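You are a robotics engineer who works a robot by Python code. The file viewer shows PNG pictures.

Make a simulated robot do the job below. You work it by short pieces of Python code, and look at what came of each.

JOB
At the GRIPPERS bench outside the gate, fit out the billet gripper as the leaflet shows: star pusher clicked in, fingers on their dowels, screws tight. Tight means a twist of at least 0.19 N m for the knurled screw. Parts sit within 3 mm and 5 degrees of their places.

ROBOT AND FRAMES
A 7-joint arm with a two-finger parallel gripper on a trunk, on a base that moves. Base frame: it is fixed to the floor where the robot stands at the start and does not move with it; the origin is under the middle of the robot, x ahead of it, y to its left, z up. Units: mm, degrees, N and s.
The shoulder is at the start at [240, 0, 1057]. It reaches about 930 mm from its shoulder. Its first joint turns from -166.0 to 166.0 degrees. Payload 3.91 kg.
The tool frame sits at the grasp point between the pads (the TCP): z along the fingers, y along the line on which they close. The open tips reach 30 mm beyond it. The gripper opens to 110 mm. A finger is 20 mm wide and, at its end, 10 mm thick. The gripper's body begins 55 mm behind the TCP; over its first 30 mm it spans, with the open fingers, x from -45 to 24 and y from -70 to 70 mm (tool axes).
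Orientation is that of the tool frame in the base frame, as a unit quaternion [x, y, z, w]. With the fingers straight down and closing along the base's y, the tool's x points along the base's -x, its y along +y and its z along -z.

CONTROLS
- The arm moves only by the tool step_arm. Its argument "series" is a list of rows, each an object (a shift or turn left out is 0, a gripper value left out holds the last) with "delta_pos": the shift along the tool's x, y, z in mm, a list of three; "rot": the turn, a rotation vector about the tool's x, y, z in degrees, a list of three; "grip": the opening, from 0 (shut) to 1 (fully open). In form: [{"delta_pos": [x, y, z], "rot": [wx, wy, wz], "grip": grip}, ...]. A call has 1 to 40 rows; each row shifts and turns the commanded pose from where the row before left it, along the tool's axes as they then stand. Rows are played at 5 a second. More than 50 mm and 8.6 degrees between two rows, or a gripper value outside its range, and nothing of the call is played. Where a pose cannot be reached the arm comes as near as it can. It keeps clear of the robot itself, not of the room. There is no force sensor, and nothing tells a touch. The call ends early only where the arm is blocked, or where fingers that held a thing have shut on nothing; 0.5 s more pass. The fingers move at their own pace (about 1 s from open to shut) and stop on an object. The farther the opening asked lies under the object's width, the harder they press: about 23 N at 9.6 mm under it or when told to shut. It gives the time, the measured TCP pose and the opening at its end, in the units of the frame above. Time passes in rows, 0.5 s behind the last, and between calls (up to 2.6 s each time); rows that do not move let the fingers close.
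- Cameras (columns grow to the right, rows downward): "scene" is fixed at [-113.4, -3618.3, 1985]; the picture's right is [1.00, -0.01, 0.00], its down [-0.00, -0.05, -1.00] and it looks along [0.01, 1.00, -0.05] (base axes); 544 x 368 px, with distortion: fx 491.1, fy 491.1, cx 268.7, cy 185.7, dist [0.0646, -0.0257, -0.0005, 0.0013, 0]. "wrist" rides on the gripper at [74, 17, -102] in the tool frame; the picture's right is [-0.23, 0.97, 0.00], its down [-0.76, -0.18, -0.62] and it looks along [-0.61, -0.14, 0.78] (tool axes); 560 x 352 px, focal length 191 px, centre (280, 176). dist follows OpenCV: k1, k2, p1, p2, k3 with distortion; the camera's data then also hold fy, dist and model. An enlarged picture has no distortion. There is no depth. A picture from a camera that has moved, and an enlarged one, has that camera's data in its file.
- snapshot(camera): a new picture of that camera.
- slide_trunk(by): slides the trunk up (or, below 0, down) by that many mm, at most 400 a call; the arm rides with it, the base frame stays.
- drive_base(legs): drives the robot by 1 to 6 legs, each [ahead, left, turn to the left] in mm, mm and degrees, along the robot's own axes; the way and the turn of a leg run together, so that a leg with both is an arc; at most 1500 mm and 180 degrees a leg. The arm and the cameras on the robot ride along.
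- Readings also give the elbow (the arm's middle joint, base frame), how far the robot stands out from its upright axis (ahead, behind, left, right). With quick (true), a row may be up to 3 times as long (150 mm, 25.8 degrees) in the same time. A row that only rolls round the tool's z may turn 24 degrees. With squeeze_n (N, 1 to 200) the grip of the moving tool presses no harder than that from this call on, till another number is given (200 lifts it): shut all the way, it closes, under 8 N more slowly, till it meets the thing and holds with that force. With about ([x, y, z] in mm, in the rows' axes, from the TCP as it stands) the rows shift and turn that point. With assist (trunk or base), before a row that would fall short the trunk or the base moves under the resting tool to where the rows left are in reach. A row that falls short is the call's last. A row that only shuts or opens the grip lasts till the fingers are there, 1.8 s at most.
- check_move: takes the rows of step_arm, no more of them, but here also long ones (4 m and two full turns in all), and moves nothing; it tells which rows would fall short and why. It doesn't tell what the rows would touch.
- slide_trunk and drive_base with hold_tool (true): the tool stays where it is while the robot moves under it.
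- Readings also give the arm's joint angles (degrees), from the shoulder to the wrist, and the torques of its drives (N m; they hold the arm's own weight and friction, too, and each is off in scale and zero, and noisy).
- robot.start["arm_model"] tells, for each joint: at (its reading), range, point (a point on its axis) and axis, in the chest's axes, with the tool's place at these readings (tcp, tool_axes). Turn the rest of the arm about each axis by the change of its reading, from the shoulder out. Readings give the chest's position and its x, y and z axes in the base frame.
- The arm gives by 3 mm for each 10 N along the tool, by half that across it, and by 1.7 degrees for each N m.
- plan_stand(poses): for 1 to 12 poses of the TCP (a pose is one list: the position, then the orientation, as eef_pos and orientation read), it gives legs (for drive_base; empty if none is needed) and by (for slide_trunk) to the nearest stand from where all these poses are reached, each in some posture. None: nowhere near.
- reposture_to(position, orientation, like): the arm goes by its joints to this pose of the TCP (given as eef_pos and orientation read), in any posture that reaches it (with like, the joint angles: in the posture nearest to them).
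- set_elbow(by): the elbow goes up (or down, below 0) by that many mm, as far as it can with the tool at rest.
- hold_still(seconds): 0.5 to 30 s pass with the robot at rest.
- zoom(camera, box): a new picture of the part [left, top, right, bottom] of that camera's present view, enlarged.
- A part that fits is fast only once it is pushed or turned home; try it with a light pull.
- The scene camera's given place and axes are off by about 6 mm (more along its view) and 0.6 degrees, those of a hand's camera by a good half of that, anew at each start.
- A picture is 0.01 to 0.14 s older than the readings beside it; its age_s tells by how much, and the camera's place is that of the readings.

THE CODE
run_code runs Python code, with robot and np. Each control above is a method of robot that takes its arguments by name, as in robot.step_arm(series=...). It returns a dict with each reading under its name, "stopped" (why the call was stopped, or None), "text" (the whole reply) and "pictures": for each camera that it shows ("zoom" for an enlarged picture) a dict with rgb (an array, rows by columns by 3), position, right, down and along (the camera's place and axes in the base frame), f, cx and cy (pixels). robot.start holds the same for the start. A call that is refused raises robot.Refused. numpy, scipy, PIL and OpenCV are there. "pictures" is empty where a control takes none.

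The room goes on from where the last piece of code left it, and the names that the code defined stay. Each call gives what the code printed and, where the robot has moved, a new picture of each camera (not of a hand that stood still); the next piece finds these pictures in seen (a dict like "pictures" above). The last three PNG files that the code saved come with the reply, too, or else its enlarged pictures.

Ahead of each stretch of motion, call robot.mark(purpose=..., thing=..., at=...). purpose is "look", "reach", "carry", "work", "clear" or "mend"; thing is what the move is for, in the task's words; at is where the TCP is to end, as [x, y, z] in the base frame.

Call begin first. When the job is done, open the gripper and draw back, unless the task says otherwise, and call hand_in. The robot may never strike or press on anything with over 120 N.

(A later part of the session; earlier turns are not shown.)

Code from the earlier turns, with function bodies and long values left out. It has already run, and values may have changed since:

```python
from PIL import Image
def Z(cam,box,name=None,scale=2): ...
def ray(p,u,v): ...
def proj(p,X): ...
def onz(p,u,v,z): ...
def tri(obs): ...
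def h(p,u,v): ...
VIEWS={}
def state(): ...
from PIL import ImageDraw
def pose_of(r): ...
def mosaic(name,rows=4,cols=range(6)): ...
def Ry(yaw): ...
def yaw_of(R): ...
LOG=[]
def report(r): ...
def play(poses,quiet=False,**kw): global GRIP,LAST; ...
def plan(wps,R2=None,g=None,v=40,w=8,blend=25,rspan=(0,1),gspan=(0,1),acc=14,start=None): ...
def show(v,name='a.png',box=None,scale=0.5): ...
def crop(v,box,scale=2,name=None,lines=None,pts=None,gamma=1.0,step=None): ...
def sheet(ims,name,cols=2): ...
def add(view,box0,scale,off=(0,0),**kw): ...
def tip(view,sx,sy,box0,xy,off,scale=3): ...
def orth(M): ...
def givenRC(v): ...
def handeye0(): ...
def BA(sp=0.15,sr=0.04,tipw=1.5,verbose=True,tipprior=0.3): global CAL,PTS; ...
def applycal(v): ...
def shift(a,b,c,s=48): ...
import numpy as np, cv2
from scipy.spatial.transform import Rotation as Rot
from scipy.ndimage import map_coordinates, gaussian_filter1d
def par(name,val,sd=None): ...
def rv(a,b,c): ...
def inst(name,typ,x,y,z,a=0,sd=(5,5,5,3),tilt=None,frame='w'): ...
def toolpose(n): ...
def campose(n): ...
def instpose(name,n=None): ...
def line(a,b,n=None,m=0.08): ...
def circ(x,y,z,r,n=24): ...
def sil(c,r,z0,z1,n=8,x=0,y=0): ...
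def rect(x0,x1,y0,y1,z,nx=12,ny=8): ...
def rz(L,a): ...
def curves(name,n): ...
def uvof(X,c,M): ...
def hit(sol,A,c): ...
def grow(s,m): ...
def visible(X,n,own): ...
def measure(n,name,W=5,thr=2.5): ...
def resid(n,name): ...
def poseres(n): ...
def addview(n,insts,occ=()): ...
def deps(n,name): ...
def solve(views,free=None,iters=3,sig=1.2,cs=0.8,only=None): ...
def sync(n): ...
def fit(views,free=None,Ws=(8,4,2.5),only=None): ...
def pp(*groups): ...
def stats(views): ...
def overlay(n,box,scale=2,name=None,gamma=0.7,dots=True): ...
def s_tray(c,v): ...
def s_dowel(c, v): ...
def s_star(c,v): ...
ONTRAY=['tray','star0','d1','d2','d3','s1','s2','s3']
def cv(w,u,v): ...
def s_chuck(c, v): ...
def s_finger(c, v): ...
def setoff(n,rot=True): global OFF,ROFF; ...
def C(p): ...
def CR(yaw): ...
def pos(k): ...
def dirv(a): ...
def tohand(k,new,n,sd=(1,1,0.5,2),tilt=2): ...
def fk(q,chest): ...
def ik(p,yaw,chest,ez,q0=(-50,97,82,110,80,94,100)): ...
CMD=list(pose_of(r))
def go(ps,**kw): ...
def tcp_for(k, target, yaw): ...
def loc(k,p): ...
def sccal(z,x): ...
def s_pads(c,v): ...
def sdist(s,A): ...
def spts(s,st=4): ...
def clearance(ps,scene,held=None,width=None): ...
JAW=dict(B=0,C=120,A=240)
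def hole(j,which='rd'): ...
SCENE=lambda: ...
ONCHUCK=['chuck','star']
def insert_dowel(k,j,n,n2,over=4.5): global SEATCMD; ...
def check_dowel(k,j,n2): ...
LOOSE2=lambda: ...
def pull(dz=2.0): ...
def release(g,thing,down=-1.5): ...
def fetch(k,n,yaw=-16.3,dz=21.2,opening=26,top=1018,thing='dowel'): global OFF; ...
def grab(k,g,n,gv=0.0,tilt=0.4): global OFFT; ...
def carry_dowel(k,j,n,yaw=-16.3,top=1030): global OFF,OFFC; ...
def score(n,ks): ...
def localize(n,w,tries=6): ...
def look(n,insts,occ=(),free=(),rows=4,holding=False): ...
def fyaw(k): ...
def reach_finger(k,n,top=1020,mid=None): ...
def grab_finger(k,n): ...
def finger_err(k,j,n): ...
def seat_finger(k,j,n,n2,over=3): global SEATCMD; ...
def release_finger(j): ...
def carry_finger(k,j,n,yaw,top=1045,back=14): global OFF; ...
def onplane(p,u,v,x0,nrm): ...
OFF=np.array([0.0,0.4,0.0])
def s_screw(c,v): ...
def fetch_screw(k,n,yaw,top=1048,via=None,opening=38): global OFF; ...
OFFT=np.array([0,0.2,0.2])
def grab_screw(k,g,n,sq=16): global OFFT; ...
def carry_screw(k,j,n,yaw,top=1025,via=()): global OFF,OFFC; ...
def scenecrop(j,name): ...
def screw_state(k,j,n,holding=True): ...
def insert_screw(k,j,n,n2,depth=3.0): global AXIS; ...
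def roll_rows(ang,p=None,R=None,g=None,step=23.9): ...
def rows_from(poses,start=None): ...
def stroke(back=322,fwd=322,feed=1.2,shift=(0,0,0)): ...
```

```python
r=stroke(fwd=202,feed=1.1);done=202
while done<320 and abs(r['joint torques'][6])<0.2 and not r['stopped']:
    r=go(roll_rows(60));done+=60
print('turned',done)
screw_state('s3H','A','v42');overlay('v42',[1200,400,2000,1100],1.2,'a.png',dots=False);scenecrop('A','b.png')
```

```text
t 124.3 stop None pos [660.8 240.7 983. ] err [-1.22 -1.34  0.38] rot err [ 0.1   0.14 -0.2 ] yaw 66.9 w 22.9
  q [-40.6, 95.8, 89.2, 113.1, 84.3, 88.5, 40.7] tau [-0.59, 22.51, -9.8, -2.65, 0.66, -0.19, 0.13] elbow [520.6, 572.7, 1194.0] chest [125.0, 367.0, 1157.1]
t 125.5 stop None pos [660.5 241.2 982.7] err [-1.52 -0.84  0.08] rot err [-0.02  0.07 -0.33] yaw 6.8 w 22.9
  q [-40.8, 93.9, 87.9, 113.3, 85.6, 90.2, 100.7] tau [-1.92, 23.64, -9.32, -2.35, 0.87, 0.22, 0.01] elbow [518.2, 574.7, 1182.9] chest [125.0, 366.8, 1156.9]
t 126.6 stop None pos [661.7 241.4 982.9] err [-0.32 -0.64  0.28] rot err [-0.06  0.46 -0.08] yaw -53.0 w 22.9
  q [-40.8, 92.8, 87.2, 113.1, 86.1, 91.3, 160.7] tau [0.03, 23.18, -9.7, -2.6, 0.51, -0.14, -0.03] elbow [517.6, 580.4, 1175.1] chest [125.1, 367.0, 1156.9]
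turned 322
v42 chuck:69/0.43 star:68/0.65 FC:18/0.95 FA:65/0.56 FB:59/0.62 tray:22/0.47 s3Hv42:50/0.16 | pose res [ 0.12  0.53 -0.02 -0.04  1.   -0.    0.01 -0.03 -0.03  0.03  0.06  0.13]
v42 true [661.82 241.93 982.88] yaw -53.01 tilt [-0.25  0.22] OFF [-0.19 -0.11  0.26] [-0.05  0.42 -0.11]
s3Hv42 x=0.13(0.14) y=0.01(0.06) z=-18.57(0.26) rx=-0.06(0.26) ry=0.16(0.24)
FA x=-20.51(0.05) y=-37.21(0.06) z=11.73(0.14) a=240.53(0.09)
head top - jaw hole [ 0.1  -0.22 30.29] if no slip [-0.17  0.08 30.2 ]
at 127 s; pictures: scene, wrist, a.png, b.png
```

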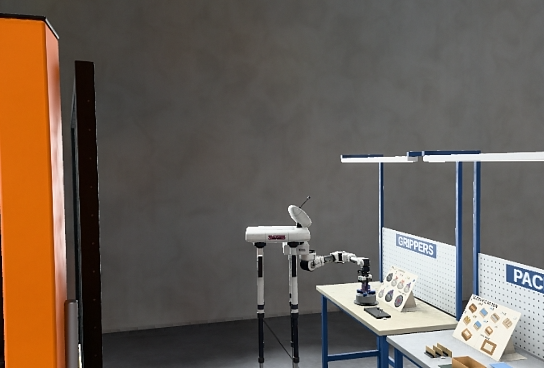

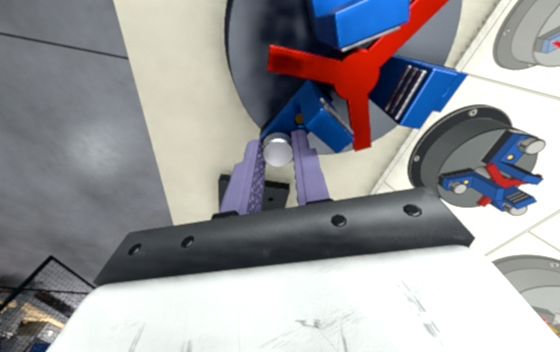

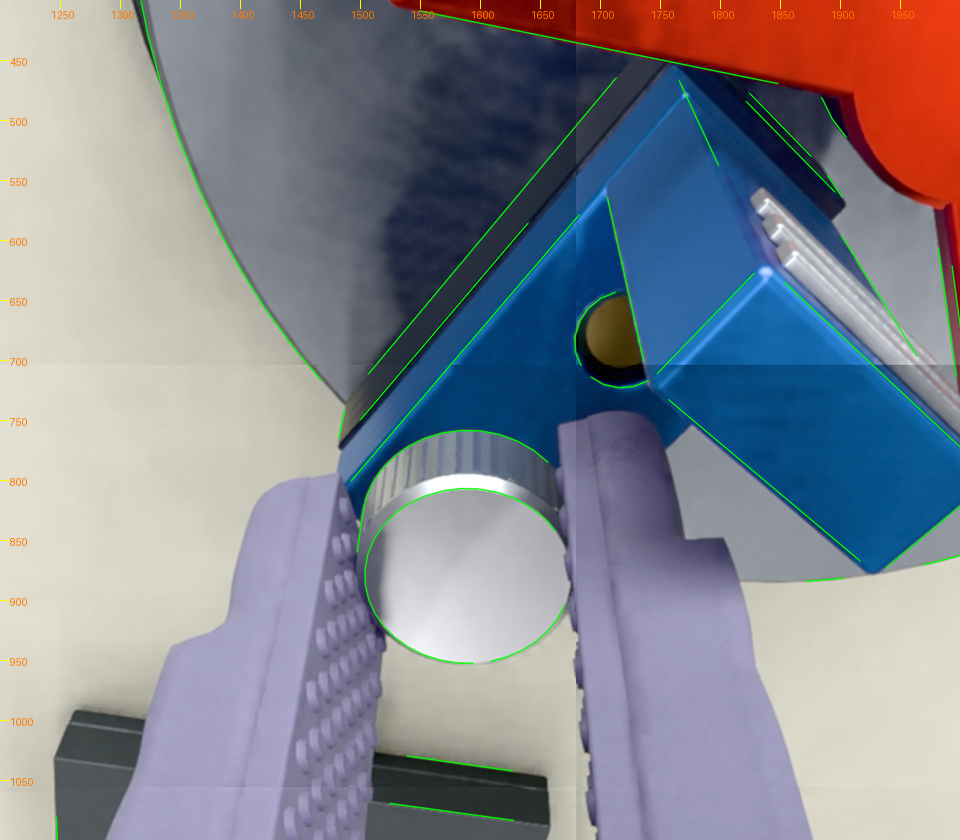

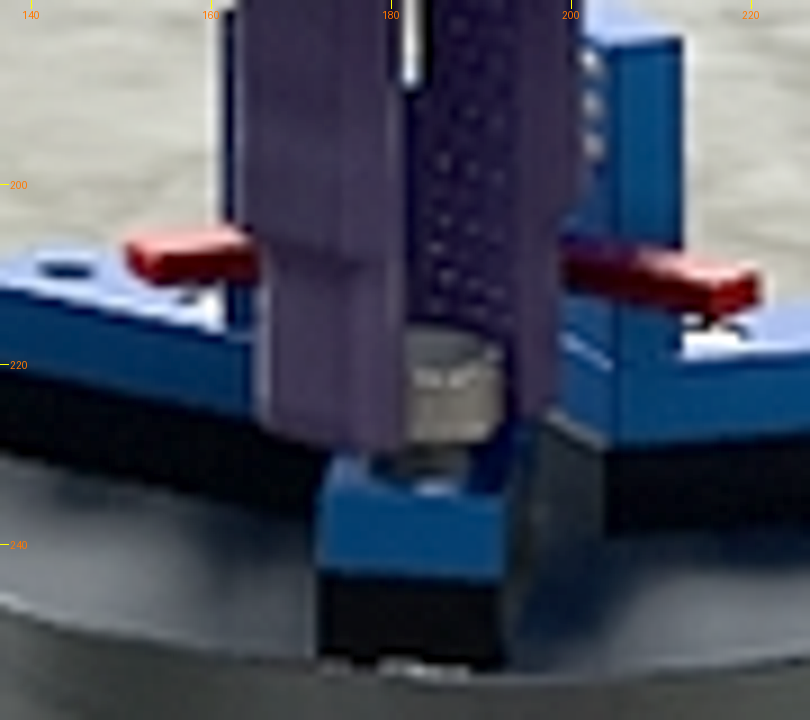

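```python
def knurl():
    z=robot.zoom(camera='wrist',box=[231,110,329,171.6])['pictures']['zoom']
    return Image.fromarray(z['rgb'][105:215,170:370]).resize((600,330),Image.BICUBIC)
r=stroke(fwd=90,feed=0.6);done=90;ks=[knurl()]
while done<300 and abs(r['joint torques'][6])<0.18 and not r['stopped']:
    r=go(roll_rows(30));done+=30;ks.append(knurl())
print('turned',done)
screw_state('s3H','A','v43');overlay('v43',[1200,400,2000,1100],1.2,'a.png',dots=False);scenecrop('A','b.png');sheet(ks,'c.png')
```

```text
t 132.8 stop None pos [662.6 242.6 982.1] err [0.58 0.56 0.08] rot err [ 0.09  0.32 -0.25] yaw 178.9 w 23.1
  q [-40.7, 100.0, 92.1, 113.1, 81.5, 84.1, -70.6] tau [-0.07, 21.71, -9.1, -2.13, 0.11, 0.05, 0.01] elbow [514.9, 569.5, 1219.8] chest [125.3, 367.0, 1157.3]
t 133.7 stop None pos [662.6 242.4 982. ] err [ 0.58  0.36 -0.02] rot err [ 0.06  0.12 -0.31] yaw 148.8 w 23.1
  q [-40.7, 98.4, 91.0, 113.1, 82.6, 85.7, -40.7] tau [-0.99, 21.98, -8.83, -2.36, 0.14, 0.53, 0.05] elbow [515.3, 574.8, 1208.5] chest [125.3, 366.7, 1157.2]
t 134.6 stop None pos [662.4 242.3 981.9] err [ 0.38  0.26 -0.12] rot err [ 0.1   0.26 -0.03] yaw 119.1 w 23.1
  q [-40.7, 97.3, 90.3, 113.1, 83.3, 86.8, -11.2] tau [-1.91, 23.47, -9.73, -2.24, 0.35, 0.55, 0.09] elbow [517.8, 573.9, 1201.5] chest [125.5, 366.7, 1157.1]
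t 135.6 stop None pos [663.1 243.5 982.6] err [1.08 1.46 0.58] rot err [0.12 0.12 0.09] yaw 89.2 w 23.1
  q [-41.0, 96.4, 89.6, 113.3, 84.0, 87.6, 18.7] tau [0.51, 22.48, -9.38, -1.04, -0.04, -0.08, 0.17] elbow [518.8, 574.9, 1197.9] chest [125.3, 367.1, 1157.2]
t 136.6 stop None pos [663.6 243.5 982.7] err [1.58 1.46 0.68] rot err [ 0.    0.09 -0.02] yaw 59.1 w 23.3
  q [-41.0, 95.3, 88.7, 113.3, 84.8, 88.7, 48.8] tau [0.55, 21.29, -8.96, -0.51, -0.54, 0.29, 0.11] elbow [520.0, 574.5, 1191.9] chest [125.5, 366.4, 1157.1]
t 137.5 stop None pos [661.7 242.4 982.6] err [-0.32  0.36  0.58] rot err [-0.02  0.14 -0.14] yaw 29.0 w 23.2
  q [-40.9, 94.5, 88.3, 113.2, 85.1, 89.5, 78.7] tau [-0.74, 21.65, -8.84, -0.4, -0.45, 0.42, 0.11] elbow [519.4, 577.9, 1183.3] chest [125.3, 366.3, 1157.1]
t 138.5 stop None pos [661.9 242.2 982.2] err [-0.12  0.16  0.18] rot err [0.2  0.09 0.44] yaw -0.5 w 23.0
  q [-40.6, 94.0, 88.0, 113.0, 85.5, 90.3, 108.1] tau [0.36, 22.49, -8.91, -0.51, 0.03, 0.11, 0.18] elbow [518.1, 573.3, 1182.3] chest [125.1, 366.3, 1157.1]
turned 270
v43 chuck:101/0.32 star:55/0.35 FC:92/0.93 FA:45/0.75 FB:14/0.27 tray:140/0.11 s1:55/0.25 s2:57/0.36 s3Hv43:50/0.18 | pose res [ 0.53 -0.44 -0.07 -0.9   1.01  0.67  0.01  0.14 -0.08 -0.06 -0.01 -0.07]
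v43 true [662.43 241.76 982.13] yaw -0.54 tilt [0.01 0.03] OFF [ 0.41 -0.29  0.11] [0.21 0.23 0.36]
s3Hv43 x=-0.50(0.14) y=-0.03(0.06) z=-18.69(0.26) rx=-0.03(0.26) ry=0.14(0.23)
FA x=-20.64(0.09) y=-37.23(0.04) z=11.69(0.12) a=241.08(0.16)
head top - jaw hole [ 0.18 -0.24 29.41] if no slip [ 0.41 -0.23 29.44]
at 138 s; pictures: scene, wrist, a.png, b.png, c.png
```

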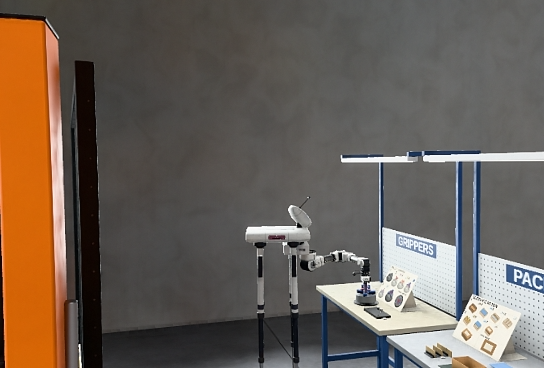

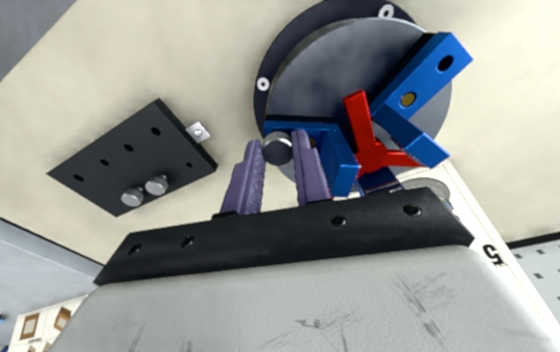

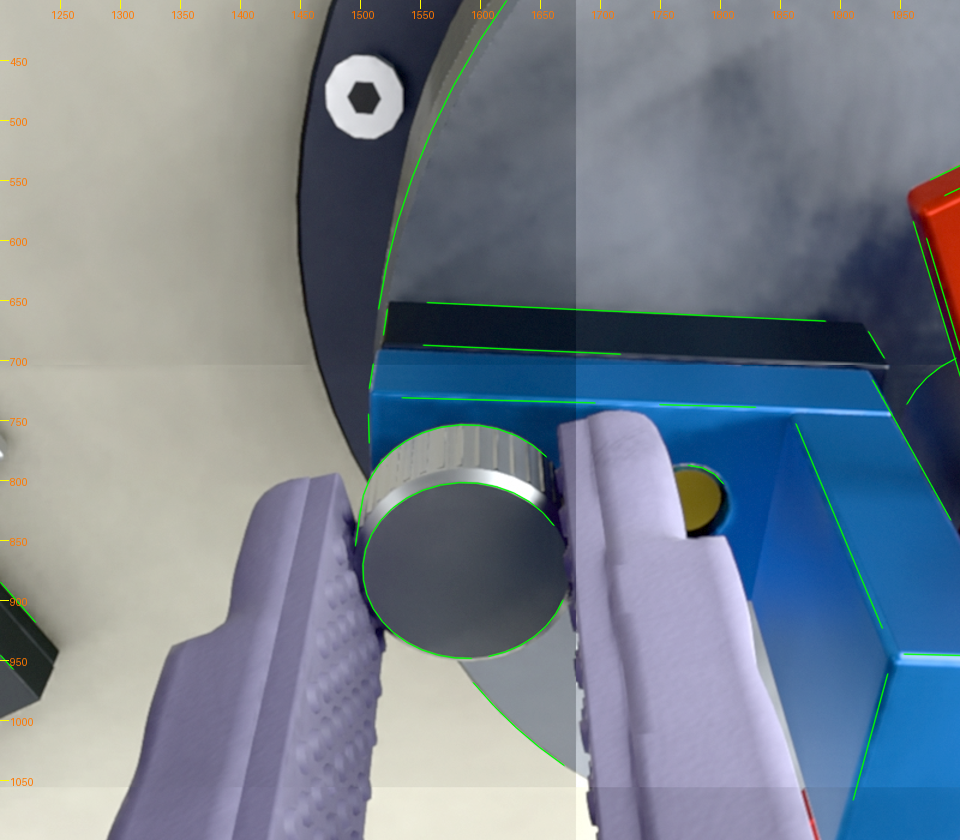

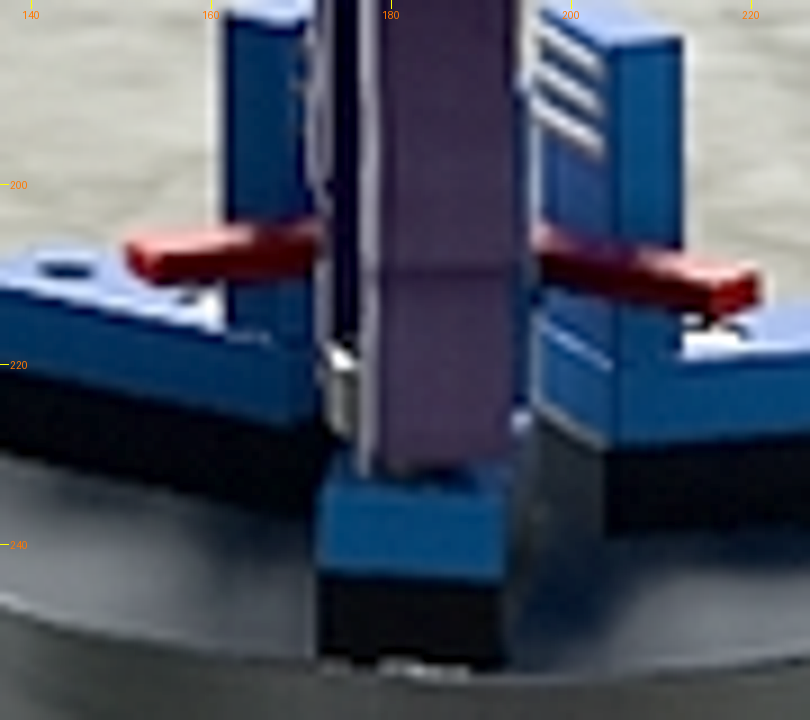

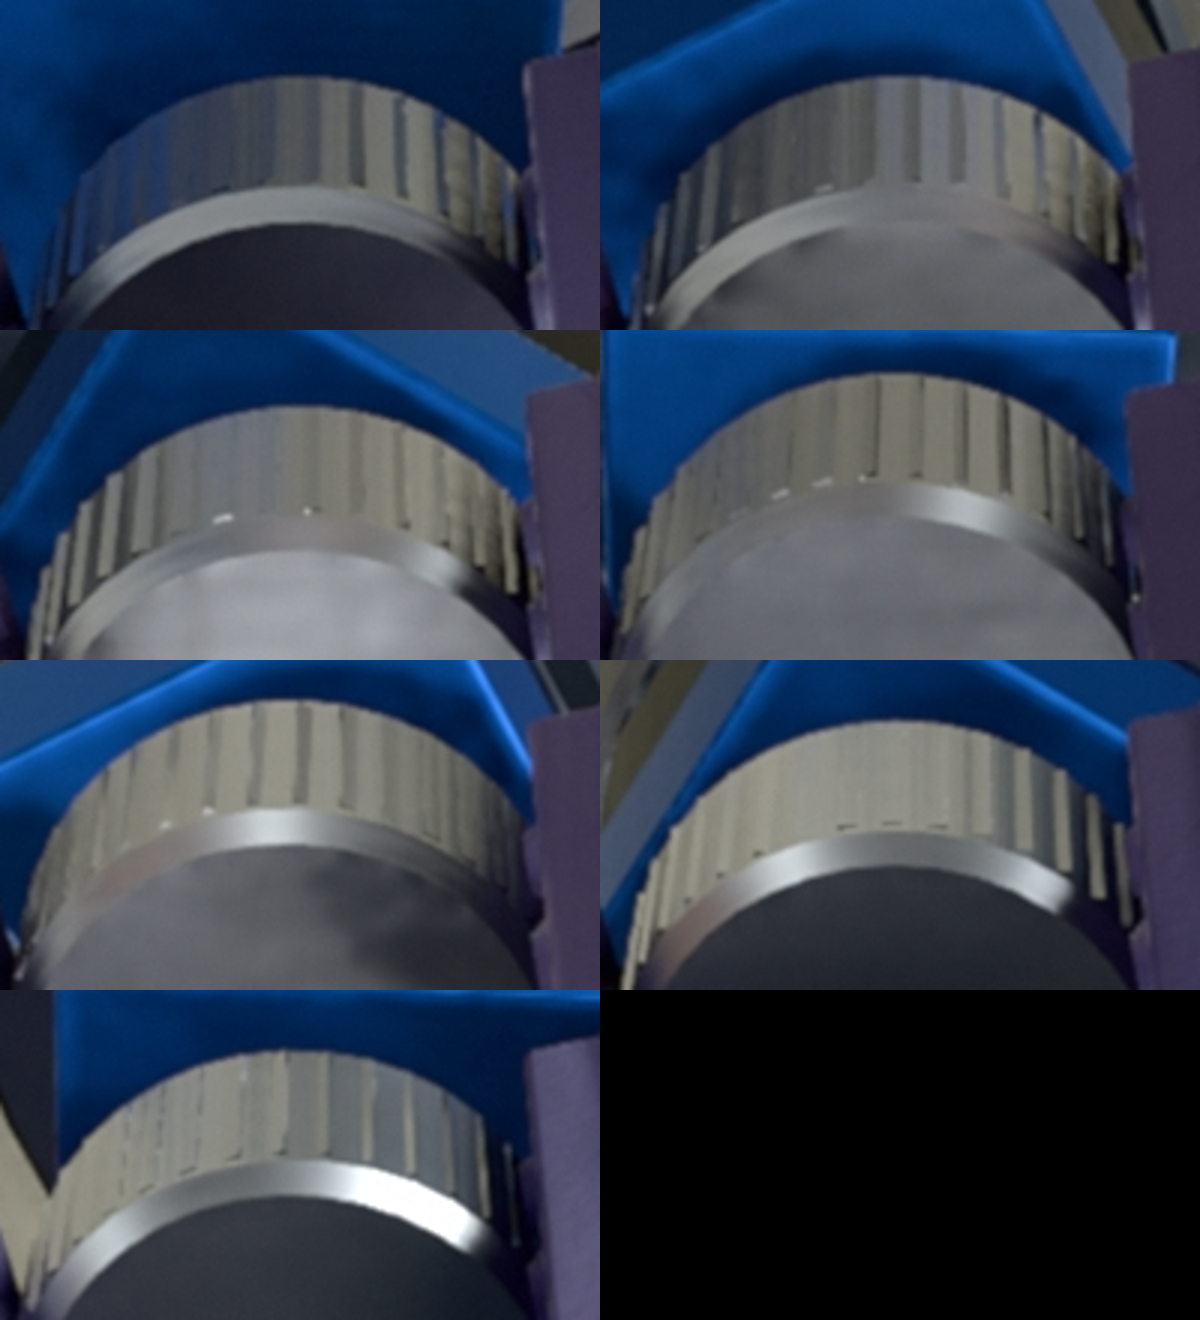

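```python
p=CMD[0].copy();R=CMD[1]
r=go([(p,R,0.0)]+[(p,R@rv(0,0,a),None) for a in(4,9,14,18,21,23,24)],squeeze_n=200);ks=[knurl()]
T=[r['joint torques'][6]]
for i in range(3):
    LAST=robot.hold_still(seconds=0.5);T.append(LAST['joint torques'][6])
ks.append(knurl());report(LAST);print(T)
free=[l[2]['joint torques'][6] for l in LOG[:42]];print(np.mean(free),np.std(free),len(LOG))
screw_state('s3H','A','v44');sheet(ks,'c.png')
```

```text
t 140.3 stop None pos [662.  242.2 982.3] err [-0.02  0.16  0.28] rot err [-0.11  0.39  0.53] yaw -24.4 w 22.9
  q [-40.7, 92.4, 87.2, 113.1, 86.5, 91.4, 131.9] tau [-1.08, 22.29, -9.12, -0.87, 0.12, 0.44, 0.22] elbow [519.7, 574.7, 1175.0] chest [126.5, 365.8, 1159.2]
t 141.8 stop None pos [662.  242.2 982.3] err [-0.02  0.16  0.28] rot err [-0.02  0.25  0.3 ] yaw -24.6 w 22.7
  q [-40.7, 92.4, 87.2, 113.1, 86.5, 91.4, 132.2] tau [-0.69, 23.4, -8.76, -1.13, 0.26, 0.53, 0.07] elbow [519.7, 574.7, 1175.0] chest [126.6, 365.8, 1159.1]
[0.22, 0.22, 0.22, 0.07]
0.007619047619047621 0.03676239822022625 58
v44 chuck:73/0.33 star:84/0.46 FC:45/0.66 FA:65/0.72 FB:28/0.70 tray:62/0.07 s2:30/0.24 s3Hv44:50/0.29 | pose res [ 0.49 -0.63 -0.2  -0.96  0.59 -0.32 -0.05  0.04 -0.02  0.    0.03 -0.03]
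v44 true [662.49 241.57 982.1 ] yaw -24.62 tilt [-0.27  0.09] OFF [ 0.47 -0.47  0.08] [-0.07  0.29  0.28]
s3Hv44 x=-0.68(0.15) y=-0.05(0.06) z=-18.51(0.27) rx=-0.01(0.26) ry=0.18(0.24)
FA x=-20.68(0.08) y=-37.11(0.05) z=11.88(0.14) a=241.12(0.16)
head top - jaw hole [ 0.08 -0.25 29.57] if no slip [ 0.46 -0.39 29.42]
at 142 s; pictures: scene, wrist, c.png
```

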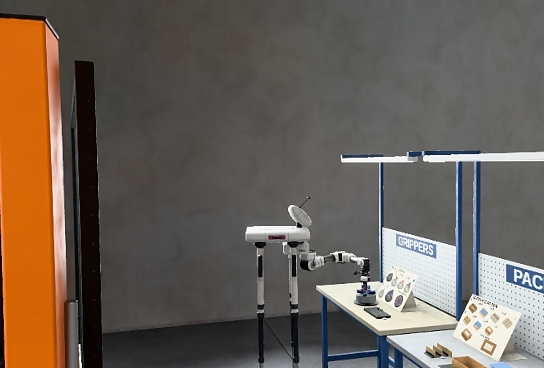

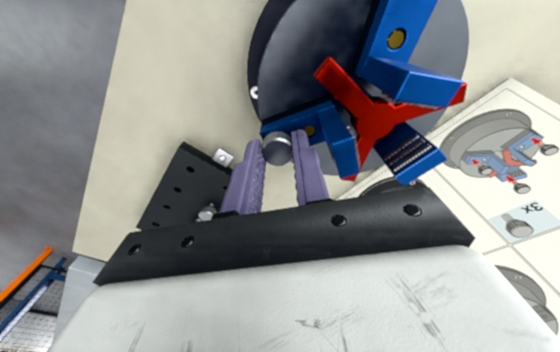

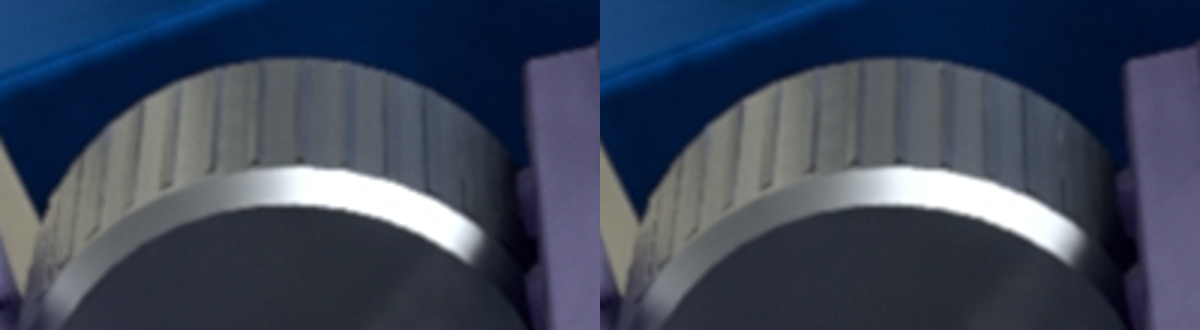

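```python
def unwrap(n,k):
    o,R=instpose(k,n);c,M=campose(n);a0=np.degrees(np.arctan2(*(c-o)[1::-1]))
    th=np.arange(np.round(a0)-50,np.round(a0)+50,0.1);zs=np.linspace(-12,0.5,100)
    X=np.stack([o[0]+12.05*np.cos(np.radians(th))[None,:]+0*zs[:,None],o[1]+12.05*np.sin(np.radians(th))[None,:]+0*zs[:,None],o[2]+zs[:,None]+0*th[None,:]],-1)
    uv=uvof(X.reshape(-1,3),c,M).reshape(len(zs),-1,2).astype(np.float32)
    a=cv2.remap(VIEWS[n]['rgb'],uv[...,0],uv[...,1],cv2.INTER_CUBIC)
    g=a.mean(2)[25:75].mean(0);e=np.abs(np.gradient(gaussian_filter1d(g,3)));e=e/(gaussian_filter1d(e,90)+0.02)*np.hanning(len(e))
    sp={N:np.sum(e*np.exp(1j*N*np.radians(th))) for N in range(30,50)}
    im=Image.fromarray(a);d=ImageDraw.Draw(im)
    for t in range(int(np.ceil(th[0]/9))*9,int(th[-1]),9): x=(t-th[0])*10;d.line([x,0,x,12],fill=(255,0,0));d.text((x+2,0),str(t),fill=(255,255,0))
    print(n,'best N',max(sp,key=lambda N:abs(sp[N])),'phase',(np.degrees(np.angle(sp[40]))/40)%9,'cam az',a0)
    return im
sheet([unwrap(n,'s3H'+n) for n in('v37','v38','v39','v40','v41','v42','v43','v44')],'a.png',cols=1)
```

```text
v37 best N 41 phase 1.565030215400203 cam az 75.8837712440685
v38 best N 41 phase 8.968378171215583 cam az -89.35959555218567
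v39 best N 41 phase 4.028487866026537 cam az 112.66589446195852
v40 best N 46 phase 8.91450014015576 cam az 112.0713578632198
v41 best N 41 phase 7.741471985139634 cam az 112.45254673444528
v42 best N 43 phase 2.40407340123045 cam az 112.20994589950304
v43 best N 41 phase 6.652592161647113 cam az 165.0103486004
v44 best N 42 phase 5.9436862458028 cam az 140.46048788744977
at 142 s; pictures: a.png
```

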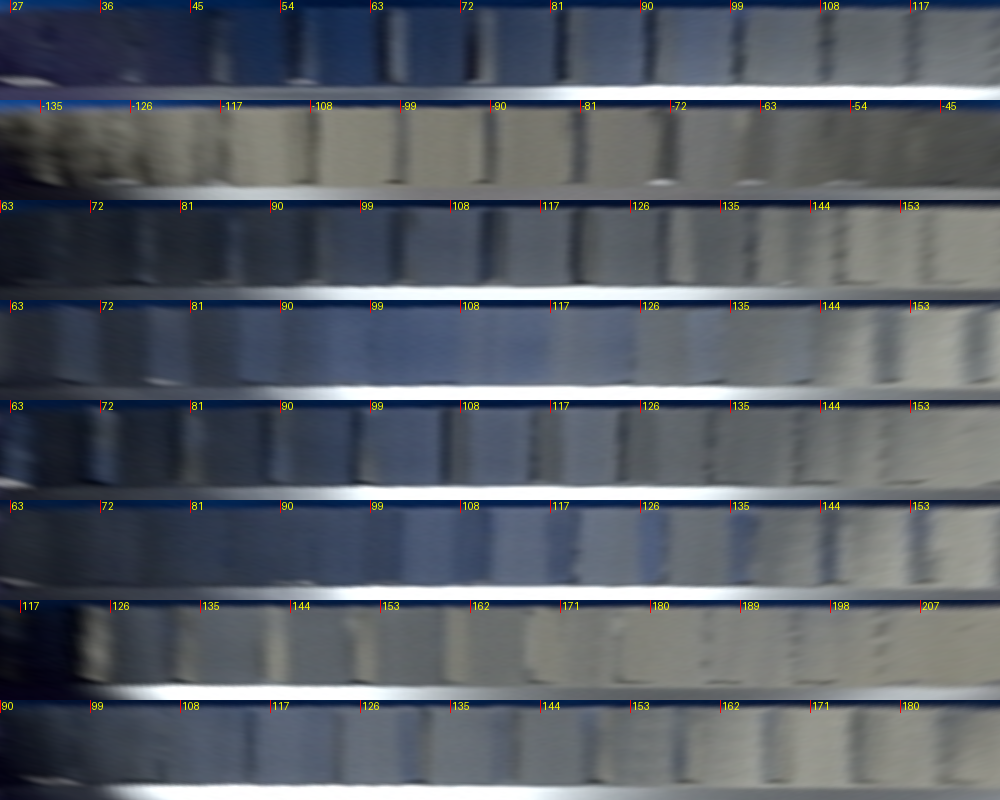

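```python
for n in('v45','v46'):
    p=CMD[0].copy();R=CMD[1]
    r=go([(p,R@rv(0,0,a),None) for a in(2,4,5.5,6.5)])
    screw_state('s3H','A',n)
sheet([unwrap(n,'s3H'+n) for n in('v43','v44','v45','v46')],'a.png',cols=1)
```

```text
t 142.8 stop None pos [662.  242.1 982.3] err [-0.02  0.06  0.28] rot err [-0.13  0.29  0.3 ] yaw -31.1 w 22.8
  q [-40.7, 92.3, 87.2, 113.1, 86.6, 91.4, 138.8] tau [-1.07, 22.39, -8.93, -1.0, 0.24, 0.39, 0.22] elbow [519.7, 574.7, 1175.0] chest [126.6, 365.8, 1159.1]
v45 chuck:63/0.31 star:95/0.43 FC:44/1.17 FA:68/0.72 FB:29/0.72 tray:50/0.08 s3Hv45:50/0.43 | pose res [ 0.46 -0.62 -0.18 -0.38  0.93 -0.76  0.05  0.   -0.03 -0.07  0.09 -0.03]
v45 true [662.46 241.48 982.12] yaw -31.14 tilt [-0.28  0.1 ] OFF [ 0.44 -0.56  0.1 ] [-0.08  0.3   0.26]
s3Hv45 x=-0.75(0.16) y=-0.01(0.07) z=-18.39(0.30) rx=-0.02(0.26) ry=0.10(0.24)
FA x=-20.67(0.07) y=-37.04(0.05) z=11.81(0.14) a=240.68(0.12)
head top - jaw hole [ 0.04 -0.2  29.7 ] if no slip [ 0.44 -0.45 29.43]
t 143.9 stop None pos [661.5 242.3 982.2] err [-0.52  0.26  0.18] rot err [-0.05  0.17 -0.02] yaw -37.9 w 22.7
  q [-40.7, 92.3, 87.1, 113.3, 86.8, 91.5, 145.3] tau [-0.42, 22.67, -9.17, -1.61, 0.13, 0.24, 0.13] elbow [522.9, 579.1, 1175.8] chest [126.5, 365.9, 1159.1]
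v46 chuck:62/0.39 star:91/0.35 FC:38/0.82 FA:67/0.85 FB:27/1.03 tray:38/0.26 s3Hv46:50/0.24 | pose res [ 0.45 -0.62 -0.11  0.84  0.56 -0.43  0.05 -0.09  0.07  0.08  0.03  0.04]
v46 true [661.95 241.68 982.09] yaw -37.85 tilt [-0.21 -0.13] OFF [-0.07 -0.37  0.07] [-0.01  0.07  0.05]
s3Hv46 x=-0.23(0.14) y=-0.01(0.06) z=-18.48(0.26) rx=-0.03(0.25) ry=0.22(0.24)
FA x=-20.64(0.07) y=-36.96(0.06) z=11.85(0.14) a=240.60(0.12)
head top - jaw hole [ 0.06 -0.22 29.59] if no slip [ 0.02 -0.21 29.41]
v43 best N 41 phase 6.652592161647113 cam az 165.0103486004
v44 best N 42 phase 5.9436862458028 cam az 140.46048788744977
v45 best N 42 phase 6.463888922664868 cam az 133.95610753234385
v46 best N 42 phase 6.298324749892815 cam az 127.7287310104224
at 144 s; pictures: scene, wrist, a.png
```

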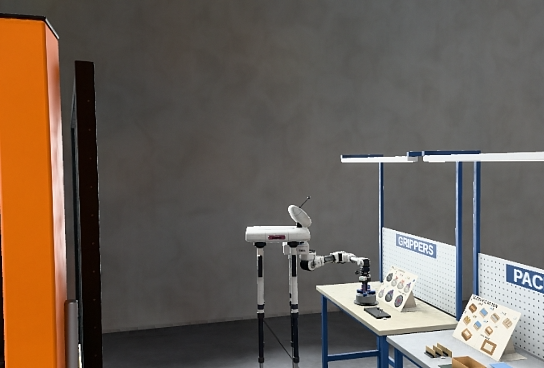

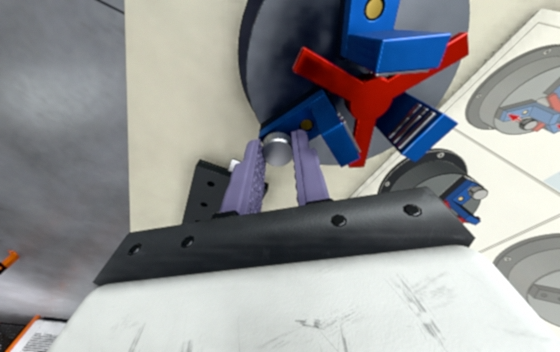

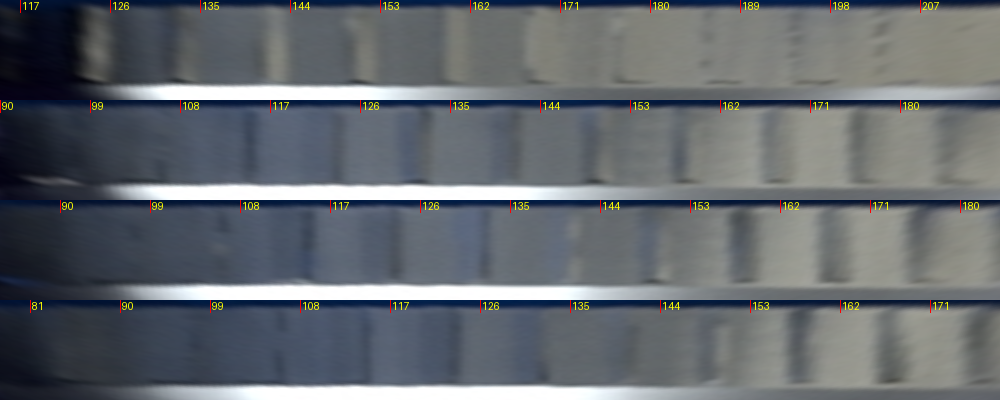

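```python
def jac(q,chest):
    p0,R0_,_=fk(q,chest);J=np.zeros((6,7))
    for i in range(7):
        q2=np.array(q,float);q2[i]+=0.01;p1,R1,_=fk(q2,chest)
        J[:3,i]=(p1-p0)/1000/np.radians(0.01);J[3:,i]=Rot.from_matrix(R1@R0_.T).as_rotvec()/np.radians(0.01)
    return J
for i,(c,Rc,r_) in enumerate(LOG):
    p,R=pose_of(r_);J=jac(r_['joint angles'],np.array(r_['chest position']))
    print(i,r_['clock'],(p-c).round(1),'yawerr %.2f'%Rot.from_matrix(R@Rc.T).as_rotvec(degrees=True)[2],r_['grip_width'],r_['joint torques'],'Jz',J[2,1:4].round(2))
```

```text
0 1.8 [-0.1  0.4 -1.6] yawerr 0.19 88.0 [-0.52, 20.82, -8.41, -3.04, 0.06, -0.08, 0.01] Jz [ 0.22 -0.35 -0.12]
1 4.0 [-0.9  1.9 -1.1] yawerr 0.06 88.0 [-0.03, 23.04, -9.32, -1.58, -0.07, -0.03, -0.03] Jz [ 0.26 -0.38 -0.05]
2 4.9 [-0.8  1.4 -1. ] yawerr 0.30 62.3 [-0.16, 22.21, -9.28, -1.69, 0.08, -0.06, 0.04] Jz [ 0.26 -0.38 -0.05]
3 7.6 [  -1.2 -104.7   21.2] yawerr 0.58 62.3 [-0.02, 26.94, -8.57, -0.6, 0.0, -0.13, 0.0] Jz [ 0.36 -0.36 -0.02]
4 20.1 [-0.8  1.  -0.6] yawerr -0.05 62.3 [-0.42, 22.7, -9.51, -0.91, 0.15, -0.03, 0.01] Jz [ 0.26 -0.38 -0.02]
5 22.1 [-1.9  0.7  5.2] yawerr -0.20 62.3 [0.31, 18.68, -5.08, -1.26, 0.56, -0.38, -0.07] Jz [ 0.26 -0.38 -0.01]
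6 22.9 [-1.8  0.6 -2.5] yawerr -0.20 62.3 [0.99, 26.46, -12.84, -1.73, 0.34, -0.56, 0.0] Jz [ 0.26 -0.38 -0.01]
7 23.8 [-0.6 -0.4  1.3] yawerr -0.09 76.3 [-0.16, 23.79, -9.23, -0.39, 0.12, -0.05, -0.02] Jz [ 0.26 -0.38 -0.01]
8 26.6 [ 0.3 -0.4 -0.1] yawerr 0.04 26.0 [-0.5, 24.59, -9.83, 0.49, 0.05, -0.08, -0.04] Jz [ 0.33 -0.39  0.02]
9 27.3 [0.8 0.6 0.3] yawerr 0.04 8.7 [-0.08, 24.92, -9.47, 0.04, -0.06, -0.02, 0.04] Jz [ 0.32 -0.39  0.02]
10 30.4 [-1.   0.7  0.8] yawerr 0.04 8.7 [-0.49, 21.23, -8.97, -0.52, 0.08, -0.06, 0.07] Jz [ 0.22 -0.37 -0.01]
11 32.2 [-0.9  0.9  4.1] yawerr 0.04 8.7 [-0.2, 18.22, -4.95, -0.13, -0.05, -0.04, -0.01] Jz [ 0.22 -0.37  0.01]
12 32.9 [-0.9  0.4 -2. ] yawerr -0.08 8.7 [0.41, 21.92, -9.88, -0.43, 0.15, -0.59, -0.04] Jz [ 0.22 -0.37  0.01]
13 34.0 [1.7 0.8 0.7] yawerr -0.08 18.6 [-0.54, 21.38, -9.06, -0.17, 0.12, -0.07, -0.01] Jz [ 0.22 -0.37  0.01]
14 37.3 [-0.5 -0.3  1.7] yawerr -0.08 25.7 [-0.56, 26.54, -9.4, 0.51, 0.0, -0.09, 0.0] Jz [ 0.38 -0.39  0.03]
15 38.4 [-0.4  0.3 -0.3] yawerr -0.08 8.8 [0.04, 26.45, -9.48, 0.15, -0.04, 0.03, -0.02] Jz [ 0.38 -0.39  0.03]
16 41.6 [0.5 0.4 1.3] yawerr -0.08 8.8 [-0.08, 24.16, -9.07, -1.01, 0.12, -0.09, -0.01] Jz [ 0.31 -0.39 -0.01]
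17 43.3 [0.4 0.4 4. ] yawerr -0.07 8.8 [0.76, 19.53, -5.9, 0.01, -0.21, -0.28, -0.02] Jz [ 0.31 -0.39  0.  ]
18 44.2 [-0.4 -1.3  0.4] yawerr -0.07 16.8 [-0.11, 23.92, -9.58, -0.88, 0.04, -0.04, 0.07] Jz [ 0.31 -0.39  0.  ]
19 47.4 [-0.7  0.2 -0.5] yawerr 0.04 25.9 [0.38, 28.09, -8.91, -0.55, 0.11, -0.12, 0.02] Jz [ 0.44 -0.39  0.02]
20 48.1 [ 0.9  0.4 -0.5] yawerr 0.04 8.8 [-0.02, 28.62, -9.19, 0.26, -0.01, -0.03, 0.02] Jz [ 0.44 -0.39  0.02]
21 51.1 [-2.   1.9  0.2] yawerr -0.25 8.8 [-0.33, 21.7, -9.16, -1.18, 0.06, -0.09, 0.07] Jz [ 0.25 -0.38 -0.01]
22 52.8 [-0.3  1.1  4.5] yawerr -0.25 8.8 [-0.33, 17.83, -5.1, -0.28, -0.07, -0.18, -0.05] Jz [ 0.25 -0.38  0.  ]
23 53.7 [0.9 0.8 0.2] yawerr -0.25 16.8 [-0.28, 23.23, -9.35, 0.0, 0.06, -0.11, -0.03] Jz [ 0.25 -0.38 -0.  ]
24 56.5 [0.4 2.1 0.2] yawerr 0.18 43.6 [-0.3, 20.75, -8.94, 0.28, 0.04, -0.02, 0.05] Jz [ 0.21 -0.36  0.02]
25 58.8 [0.5 0.2 0.3] yawerr -0.15 25.3 [-0.26, 20.73, -8.86, 0.56, 0.01, -0.04, -0.01] Jz [ 0.21 -0.36  0.04]
26 62.0 [0.6 0.8 0.3] yawerr -0.04 25.3 [-0.45, 21.77, -9.2, -1.14, 0.11, -0.05, -0.03] Jz [ 0.23 -0.37 -0.04]
27 63.6 [0.9 0.7 2.9] yawerr -0.41 25.3 [0.2, 19.3, -6.34, -1.07, -0.04, 0.05, 0.01] Jz [ 0.23 -0.37 -0.03]
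28 64.5 [0.7 0.7 0. ] yawerr -0.05 44.2 [0.02, 22.26, -8.85, -1.65, -0.02, 0.02, 0.05] Jz [ 0.23 -0.37 -0.03]
29 67.9 [ 0.1  0.4 -0.9] yawerr 0.03 44.2 [0.13, 20.44, -8.73, -1.77, 0.06, -0.04, 0.06] Jz [ 0.21 -0.36 -0.03]
30 70.2 [ 0.3  1.  -0.5] yawerr -0.31 25.7 [0.12, 21.28, -8.81, -0.65, -0.04, -0.05, 0.05] Jz [ 0.21 -0.36 -0.01]
31 73.5 [-0.3  1.5 -0.7] yawerr 0.13 25.7 [-0.04, 22.39, -9.48, -2.45, 0.07, -0.12, -0.03] Jz [ 0.25 -0.37 -0.08]
32 75.1 [0.4 1.1 2.8] yawerr 0.09 25.7 [0.66, 19.61, -6.85, -1.91, 0.03, -0.14, 0.02] Jz [ 0.25 -0.37 -0.07]
33 76.0 [ 0.6  0.4 -0.4] yawerr 0.09 44.3 [-0.24, 21.64, -9.14, -2.03, 0.0, -0.1, -0.03] Jz [ 0.25 -0.37 -0.07]
34 79.6 [-0.5  0.9  0.8] yawerr -0.19 44.3 [-0.66, 26.16, -9.31, -1.85, 0.06, -0.12, 0.0] Jz [ 0.39 -0.39 -0.06]
35 81.8 [0.1 0.1 2.8] yawerr -0.04 24.8 [0.05, 27.18, -9.42, -1.62, -0.03, -0.08, 0.0] Jz [ 0.39 -0.38 -0.05]
36 84.8 [-0.2 -0.7  0.5] yawerr -0.06 24.8 [-0.5, 22.96, -9.4, -3.35, -0.02, -0.04, 0.09] Jz [ 0.29 -0.37 -0.11]
37 86.4 [-0.7  0.7  5. ] yawerr 0.01 24.8 [0.46, 18.87, -5.46, -2.17, 0.24, -0.19, -0.01] Jz [ 0.29 -0.37 -0.1 ]
38 87.5 [-0.8 -0.7  1.6] yawerr -0.20 40.4 [-0.45, 23.1, -9.24, -2.93, 0.04, -0.04, 0.05] Jz [ 0.29 -0.37 -0.1 ]
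39 90.9 [0.1 0.8 0. ] yawerr -0.16 40.4 [-0.03, 26.63, -8.98, -2.77, 0.08, -0.05, 0.0] Jz [ 0.4  -0.37 -0.09]
40 92.0 [-0.4  0.7 -0.2] yawerr -0.16 23.3 [-0.05, 27.22, -8.97, -2.86, 0.01, -0.09, 0.02] Jz [ 0.4  -0.37 -0.09]
41 94.4 [-0.6  0.  -0.7] yawerr -0.18 23.0 [0.13, 21.61, -9.11, -3.39, 0.07, -0.07, 0.03] Jz [ 0.25 -0.36 -0.1 ]
42 96.2 [ 0.7 -0.1  1.5] yawerr -0.18 22.9 [-0.62, 21.22, -7.91, -2.6, 0.3, -0.42, 0.01] Jz [ 0.25 -0.36 -0.09]
43 98.2 [0.1 0.3 2.4] yawerr -0.15 22.8 [-0.95, 20.76, -7.59, -1.59, 0.07, 0.39, 0.09] Jz [ 0.25 -0.38 -0.05]
44 100.2 [-0.  -0.9 -0. ] yawerr 0.18 22.8 [-0.07, 22.52, -9.16, -1.32, 0.06, 0.04, -0.08] Jz [ 0.25 -0.38 -0.03]
45 108.6 [ 0.7 -0.3  0.9] yawerr -0.33 23.1 [-1.55, 22.49, -8.83, -1.16, 0.2, 0.66, 0.06] Jz [ 0.25 -0.38 -0.02]
46 117.1 [0.1 0.4 0.6] yawerr -0.23 22.9 [-1.59, 22.41, -9.02, -1.27, 0.27, 0.47, 0.09] Jz [ 0.25 -0.38 -0.02]
47 124.3 [-1.2 -1.3  0.4] yawerr -0.20 22.9 [-0.59, 22.51, -9.8, -2.65, 0.66, -0.19, 0.13] Jz [ 0.25 -0.38 -0.04]
48 125.5 [-1.5 -0.8  0.1] yawerr -0.33 22.9 [-1.92, 23.64, -9.32, -2.35, 0.87, 0.22, 0.01] Jz [ 0.25 -0.38 -0.03]
49 126.6 [-0.3 -0.6  0.3] yawerr -0.08 22.9 [0.03, 23.18, -9.7, -2.6, 0.51, -0.14, -0.03] Jz [ 0.25 -0.38 -0.02]
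50 132.8 [0.6 0.6 0.1] yawerr -0.25 23.1 [-0.07, 21.71, -9.1, -2.13, 0.11, 0.05, 0.01] Jz [ 0.25 -0.37 -0.06]
51 133.7 [ 0.6  0.4 -0. ] yawerr -0.31 23.1 [-0.99, 21.98, -8.83, -2.36, 0.14, 0.53, 0.05] Jz [ 0.25 -0.38 -0.05]
52 134.6 [ 0.4  0.3 -0.1] yawerr -0.03 23.1 [-1.91, 23.47, -9.73, -2.24, 0.35, 0.55, 0.09] Jz [ 0.25 -0.38 -0.04]
53 135.6 [1.1 1.5 0.6] yawerr 0.09 23.1 [0.51, 22.48, -9.38, -1.04, -0.04, -0.08, 0.17] Jz [ 0.25 -0.38 -0.04]
54 136.6 [1.6 1.5 0.7] yawerr -0.02 23.3 [0.55, 21.29, -8.96, -0.51, -0.54, 0.29, 0.11] Jz [ 0.25 -0.38 -0.03]
55 137.5 [-0.3  0.4  0.6] yawerr -0.14 23.2 [-0.74, 21.65, -8.84, -0.4, -0.45, 0.42, 0.11] Jz [ 0.25 -0.38 -0.03]
56 138.5 [-0.1  0.2  0.2] yawerr 0.44 23.0 [0.36, 22.49, -8.91, -0.51, 0.03, 0.11, 0.18] Jz [ 0.25 -0.38 -0.03]
57 140.3 [-0.   0.2  0.3] yawerr 0.53 22.9 [-1.08, 22.29, -9.12, -0.87, 0.12, 0.44, 0.22] Jz [ 0.25 -0.38 -0.02]
58 142.8 [-0.   0.1  0.3] yawerr 0.30 22.8 [-1.07, 22.39, -8.93, -1.0, 0.24, 0.39, 0.22] Jz [ 0.25 -0.38 -0.02]
59 143.9 [-0.5  0.3  0.2] yawerr -0.02 22.7 [-0.42, 22.67, -9.17, -1.61, 0.13, 0.24, 0.13] Jz [ 0.25 -0.38 -0.02]
at 144 s; pictures: none, as the robot has not moved
```

```python
robot.mark(purpose='work',thing='knurled screw',at=(hole('A','rs')+[0,0,48]).round(1).tolist())
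SEATCMD=CMD[0].copy();R=CMD[1]
r=go([(SEATCMD+[0,0,z],R,None) for z in(-2,-4,-6,-7.5)])
screw_state('s3H','A','v47');overlay('v47',[1200,400,2000,1100],1.2,'a.png',dots=False)
```

```text
t 144.8 stop None pos [661.4 242.4 982.2] err [-0.62  0.36  7.68] rot err [-0.13 -0.05 -0.17] yaw -38.1 w 22.7
  q [-40.8, 92.2, 87.2, 113.2, 87.0, 91.3, 145.6] tau [-0.36, 16.53, -3.46, -2.27, 0.74, -0.24, 0.05] elbow [519.2, 578.9, 1176.4] chest [124.2, 367.6, 1158.9]
v47 chuck:66/0.41 star:89/0.32 FC:38/0.79 FA:68/0.77 FB:26/0.94 tray:39/0.07 s3Hv47:50/0.29 | pose res [ 0.52 -0.7  -0.15  0.2   0.65  0.09 -0.01  0.01 -0.05 -0.03 -0.02 -0.01]
v47 true [661.92 241.7  982.05] yaw -38.12 tilt [-0.34 -0.24] OFF [-0.09 -0.34  7.53] [-0.14 -0.04 -0.22]
s3Hv47 x=-0.21(0.14) y=-0.01(0.06) z=-18.48(0.26) rx=-0.00(0.25) ry=0.27(0.24)
FA x=-20.60(0.07) y=-36.99(0.06) z=11.83(0.14) a=240.54(0.12)
head top - jaw hole [ 0.09 -0.26 29.54] if no slip [ 0.03 -0.23 29.36]
at 145 s; pictures: scene, wrist, a.png
```

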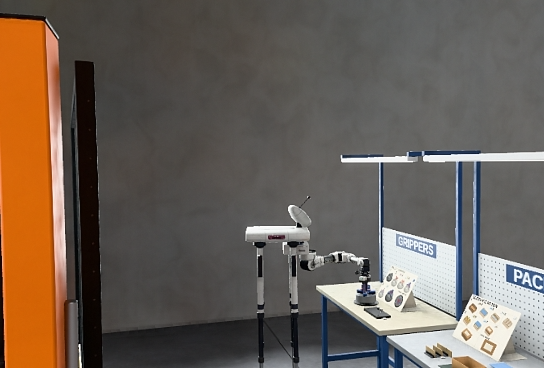

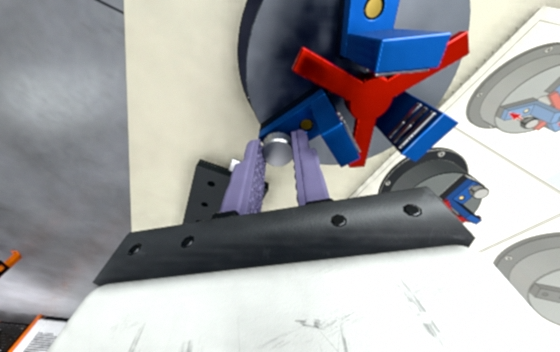

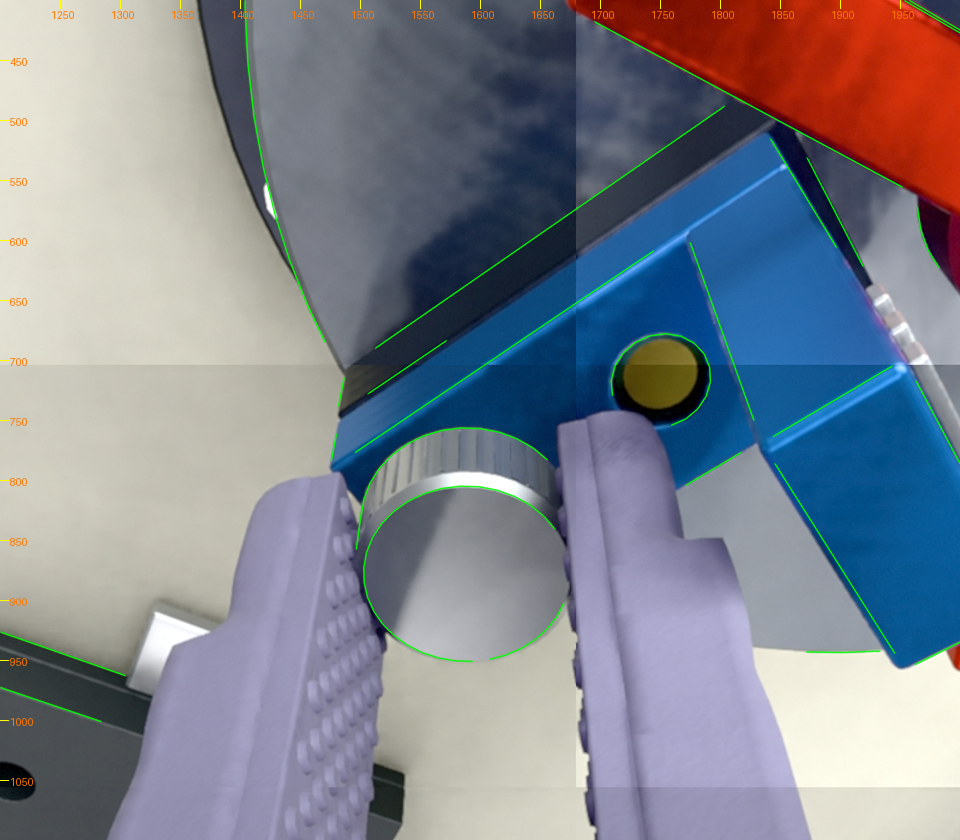

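```python
def release_screw(j,p):
    inst('S'+j,'screw',*(67.87*dirv(JAW[j])+[0,0,29.6]),sd=(.4,.4,.5,None),frame='chuck');ONCHUCK.append('S'+j)
    robot.mark(purpose='clear',thing='knurled screw',at=(hole(j,'rs')+[0,0,90]).round(1).tolist())
    R=CMD[1];pre=[(p,R,None)] if np.linalg.norm(p-CMD[0])>0.1 else []
    go(pre+[(p,R,30.5/110)])
def fetch_screw(k,n,yaw,up,mid,opening=38,rs=0.12):
    global OFF
    g=pos(k)+[0,0,19];p0=CMD[0].copy();OFF=OFFT.copy()
    robot.mark(purpose='reach',thing='knurled screw',at=g.round(1).tolist())
    ps=plan([p0+np.array(up),C(mid),C(g+[0,0,50]),C(g)],CR(yaw),g=opening/110,gspan=(0.3,1),rspan=(rs,0.93),v=42,acc=10,blend=30,w=8.5)
    cl=clearance(ps,SCENE());assert min(cl)>1.5
    go(ps);look(n,ONTRAY+ONCHUCK);return g
release_screw('A',SEATCMD)
OFFT=np.array([-0.3,0.3,0]);ROFF=rv(0.1,0.17,-0.1)
g=fetch_screw('s2','v48',85,[0,-2,38],[685,160,1005]);print(g)
overlay('v48',[0,0,3200,1300],0.5,'a.png',dots=False);scenecrop('A','b.png')
```

```text
t 145.7 stop None pos [661.9 242.8 982. ] err [-0.12  0.76 -0.02] rot err [-0.09  0.06 -0.27] yaw -38.2 w 30.6
  q [-40.9, 92.3, 87.1, 113.4, 86.9, 91.4, 145.7] tau [-0.67, 21.87, -9.16, -0.79, -0.03, -0.09, 0.02] elbow [518.5, 578.0, 1172.6] chest [124.9, 366.5, 1157.2]
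clear 2:FA 2:FA 3:FA 6:FA 17:FA 20:SA 20:SA 23:SA 29:SA 41:SA 55:SA 66:FA 65:s2 58:s2 52:s2 46:s2 37:s2 25:s2 13:s2 8:s2 8:s2 8:s2
t 150.4 stop None pos [721.5  53.6 910.3] err [ 1.34 -0.21 -0.53] rot err [ 0.25 -0.16 -0.37] yaw 84.7 w 37.4
  q [-8.6, 90.3, 96.8, 82.5, 89.2, 83.3, 21.4] tau [-0.68, 28.33, -9.57, -0.71, 0.03, -0.06, 0.08] elbow [588.6, 385.8, 1155.8] chest [126.5, 367.6, 1159.2]
v48 tray:69/0.14 s1:60/0.35 s2:52/0.41 | pose res [-0.7   0.21 -0.22  0.23 -0.04  1.07  0.01  0.06  0.05  0.01 -0.08 -0.04]
v48 true [720.8   53.81 910.08] yaw 84.79 tilt [ 0.16 -0.27] OFF [ 0.65 -0.   -0.75] [ 0.26 -0.1  -0.31]
[719.86  54.11 910.83]
at 150 s; pictures: scene, wrist, a.png, b.png
```

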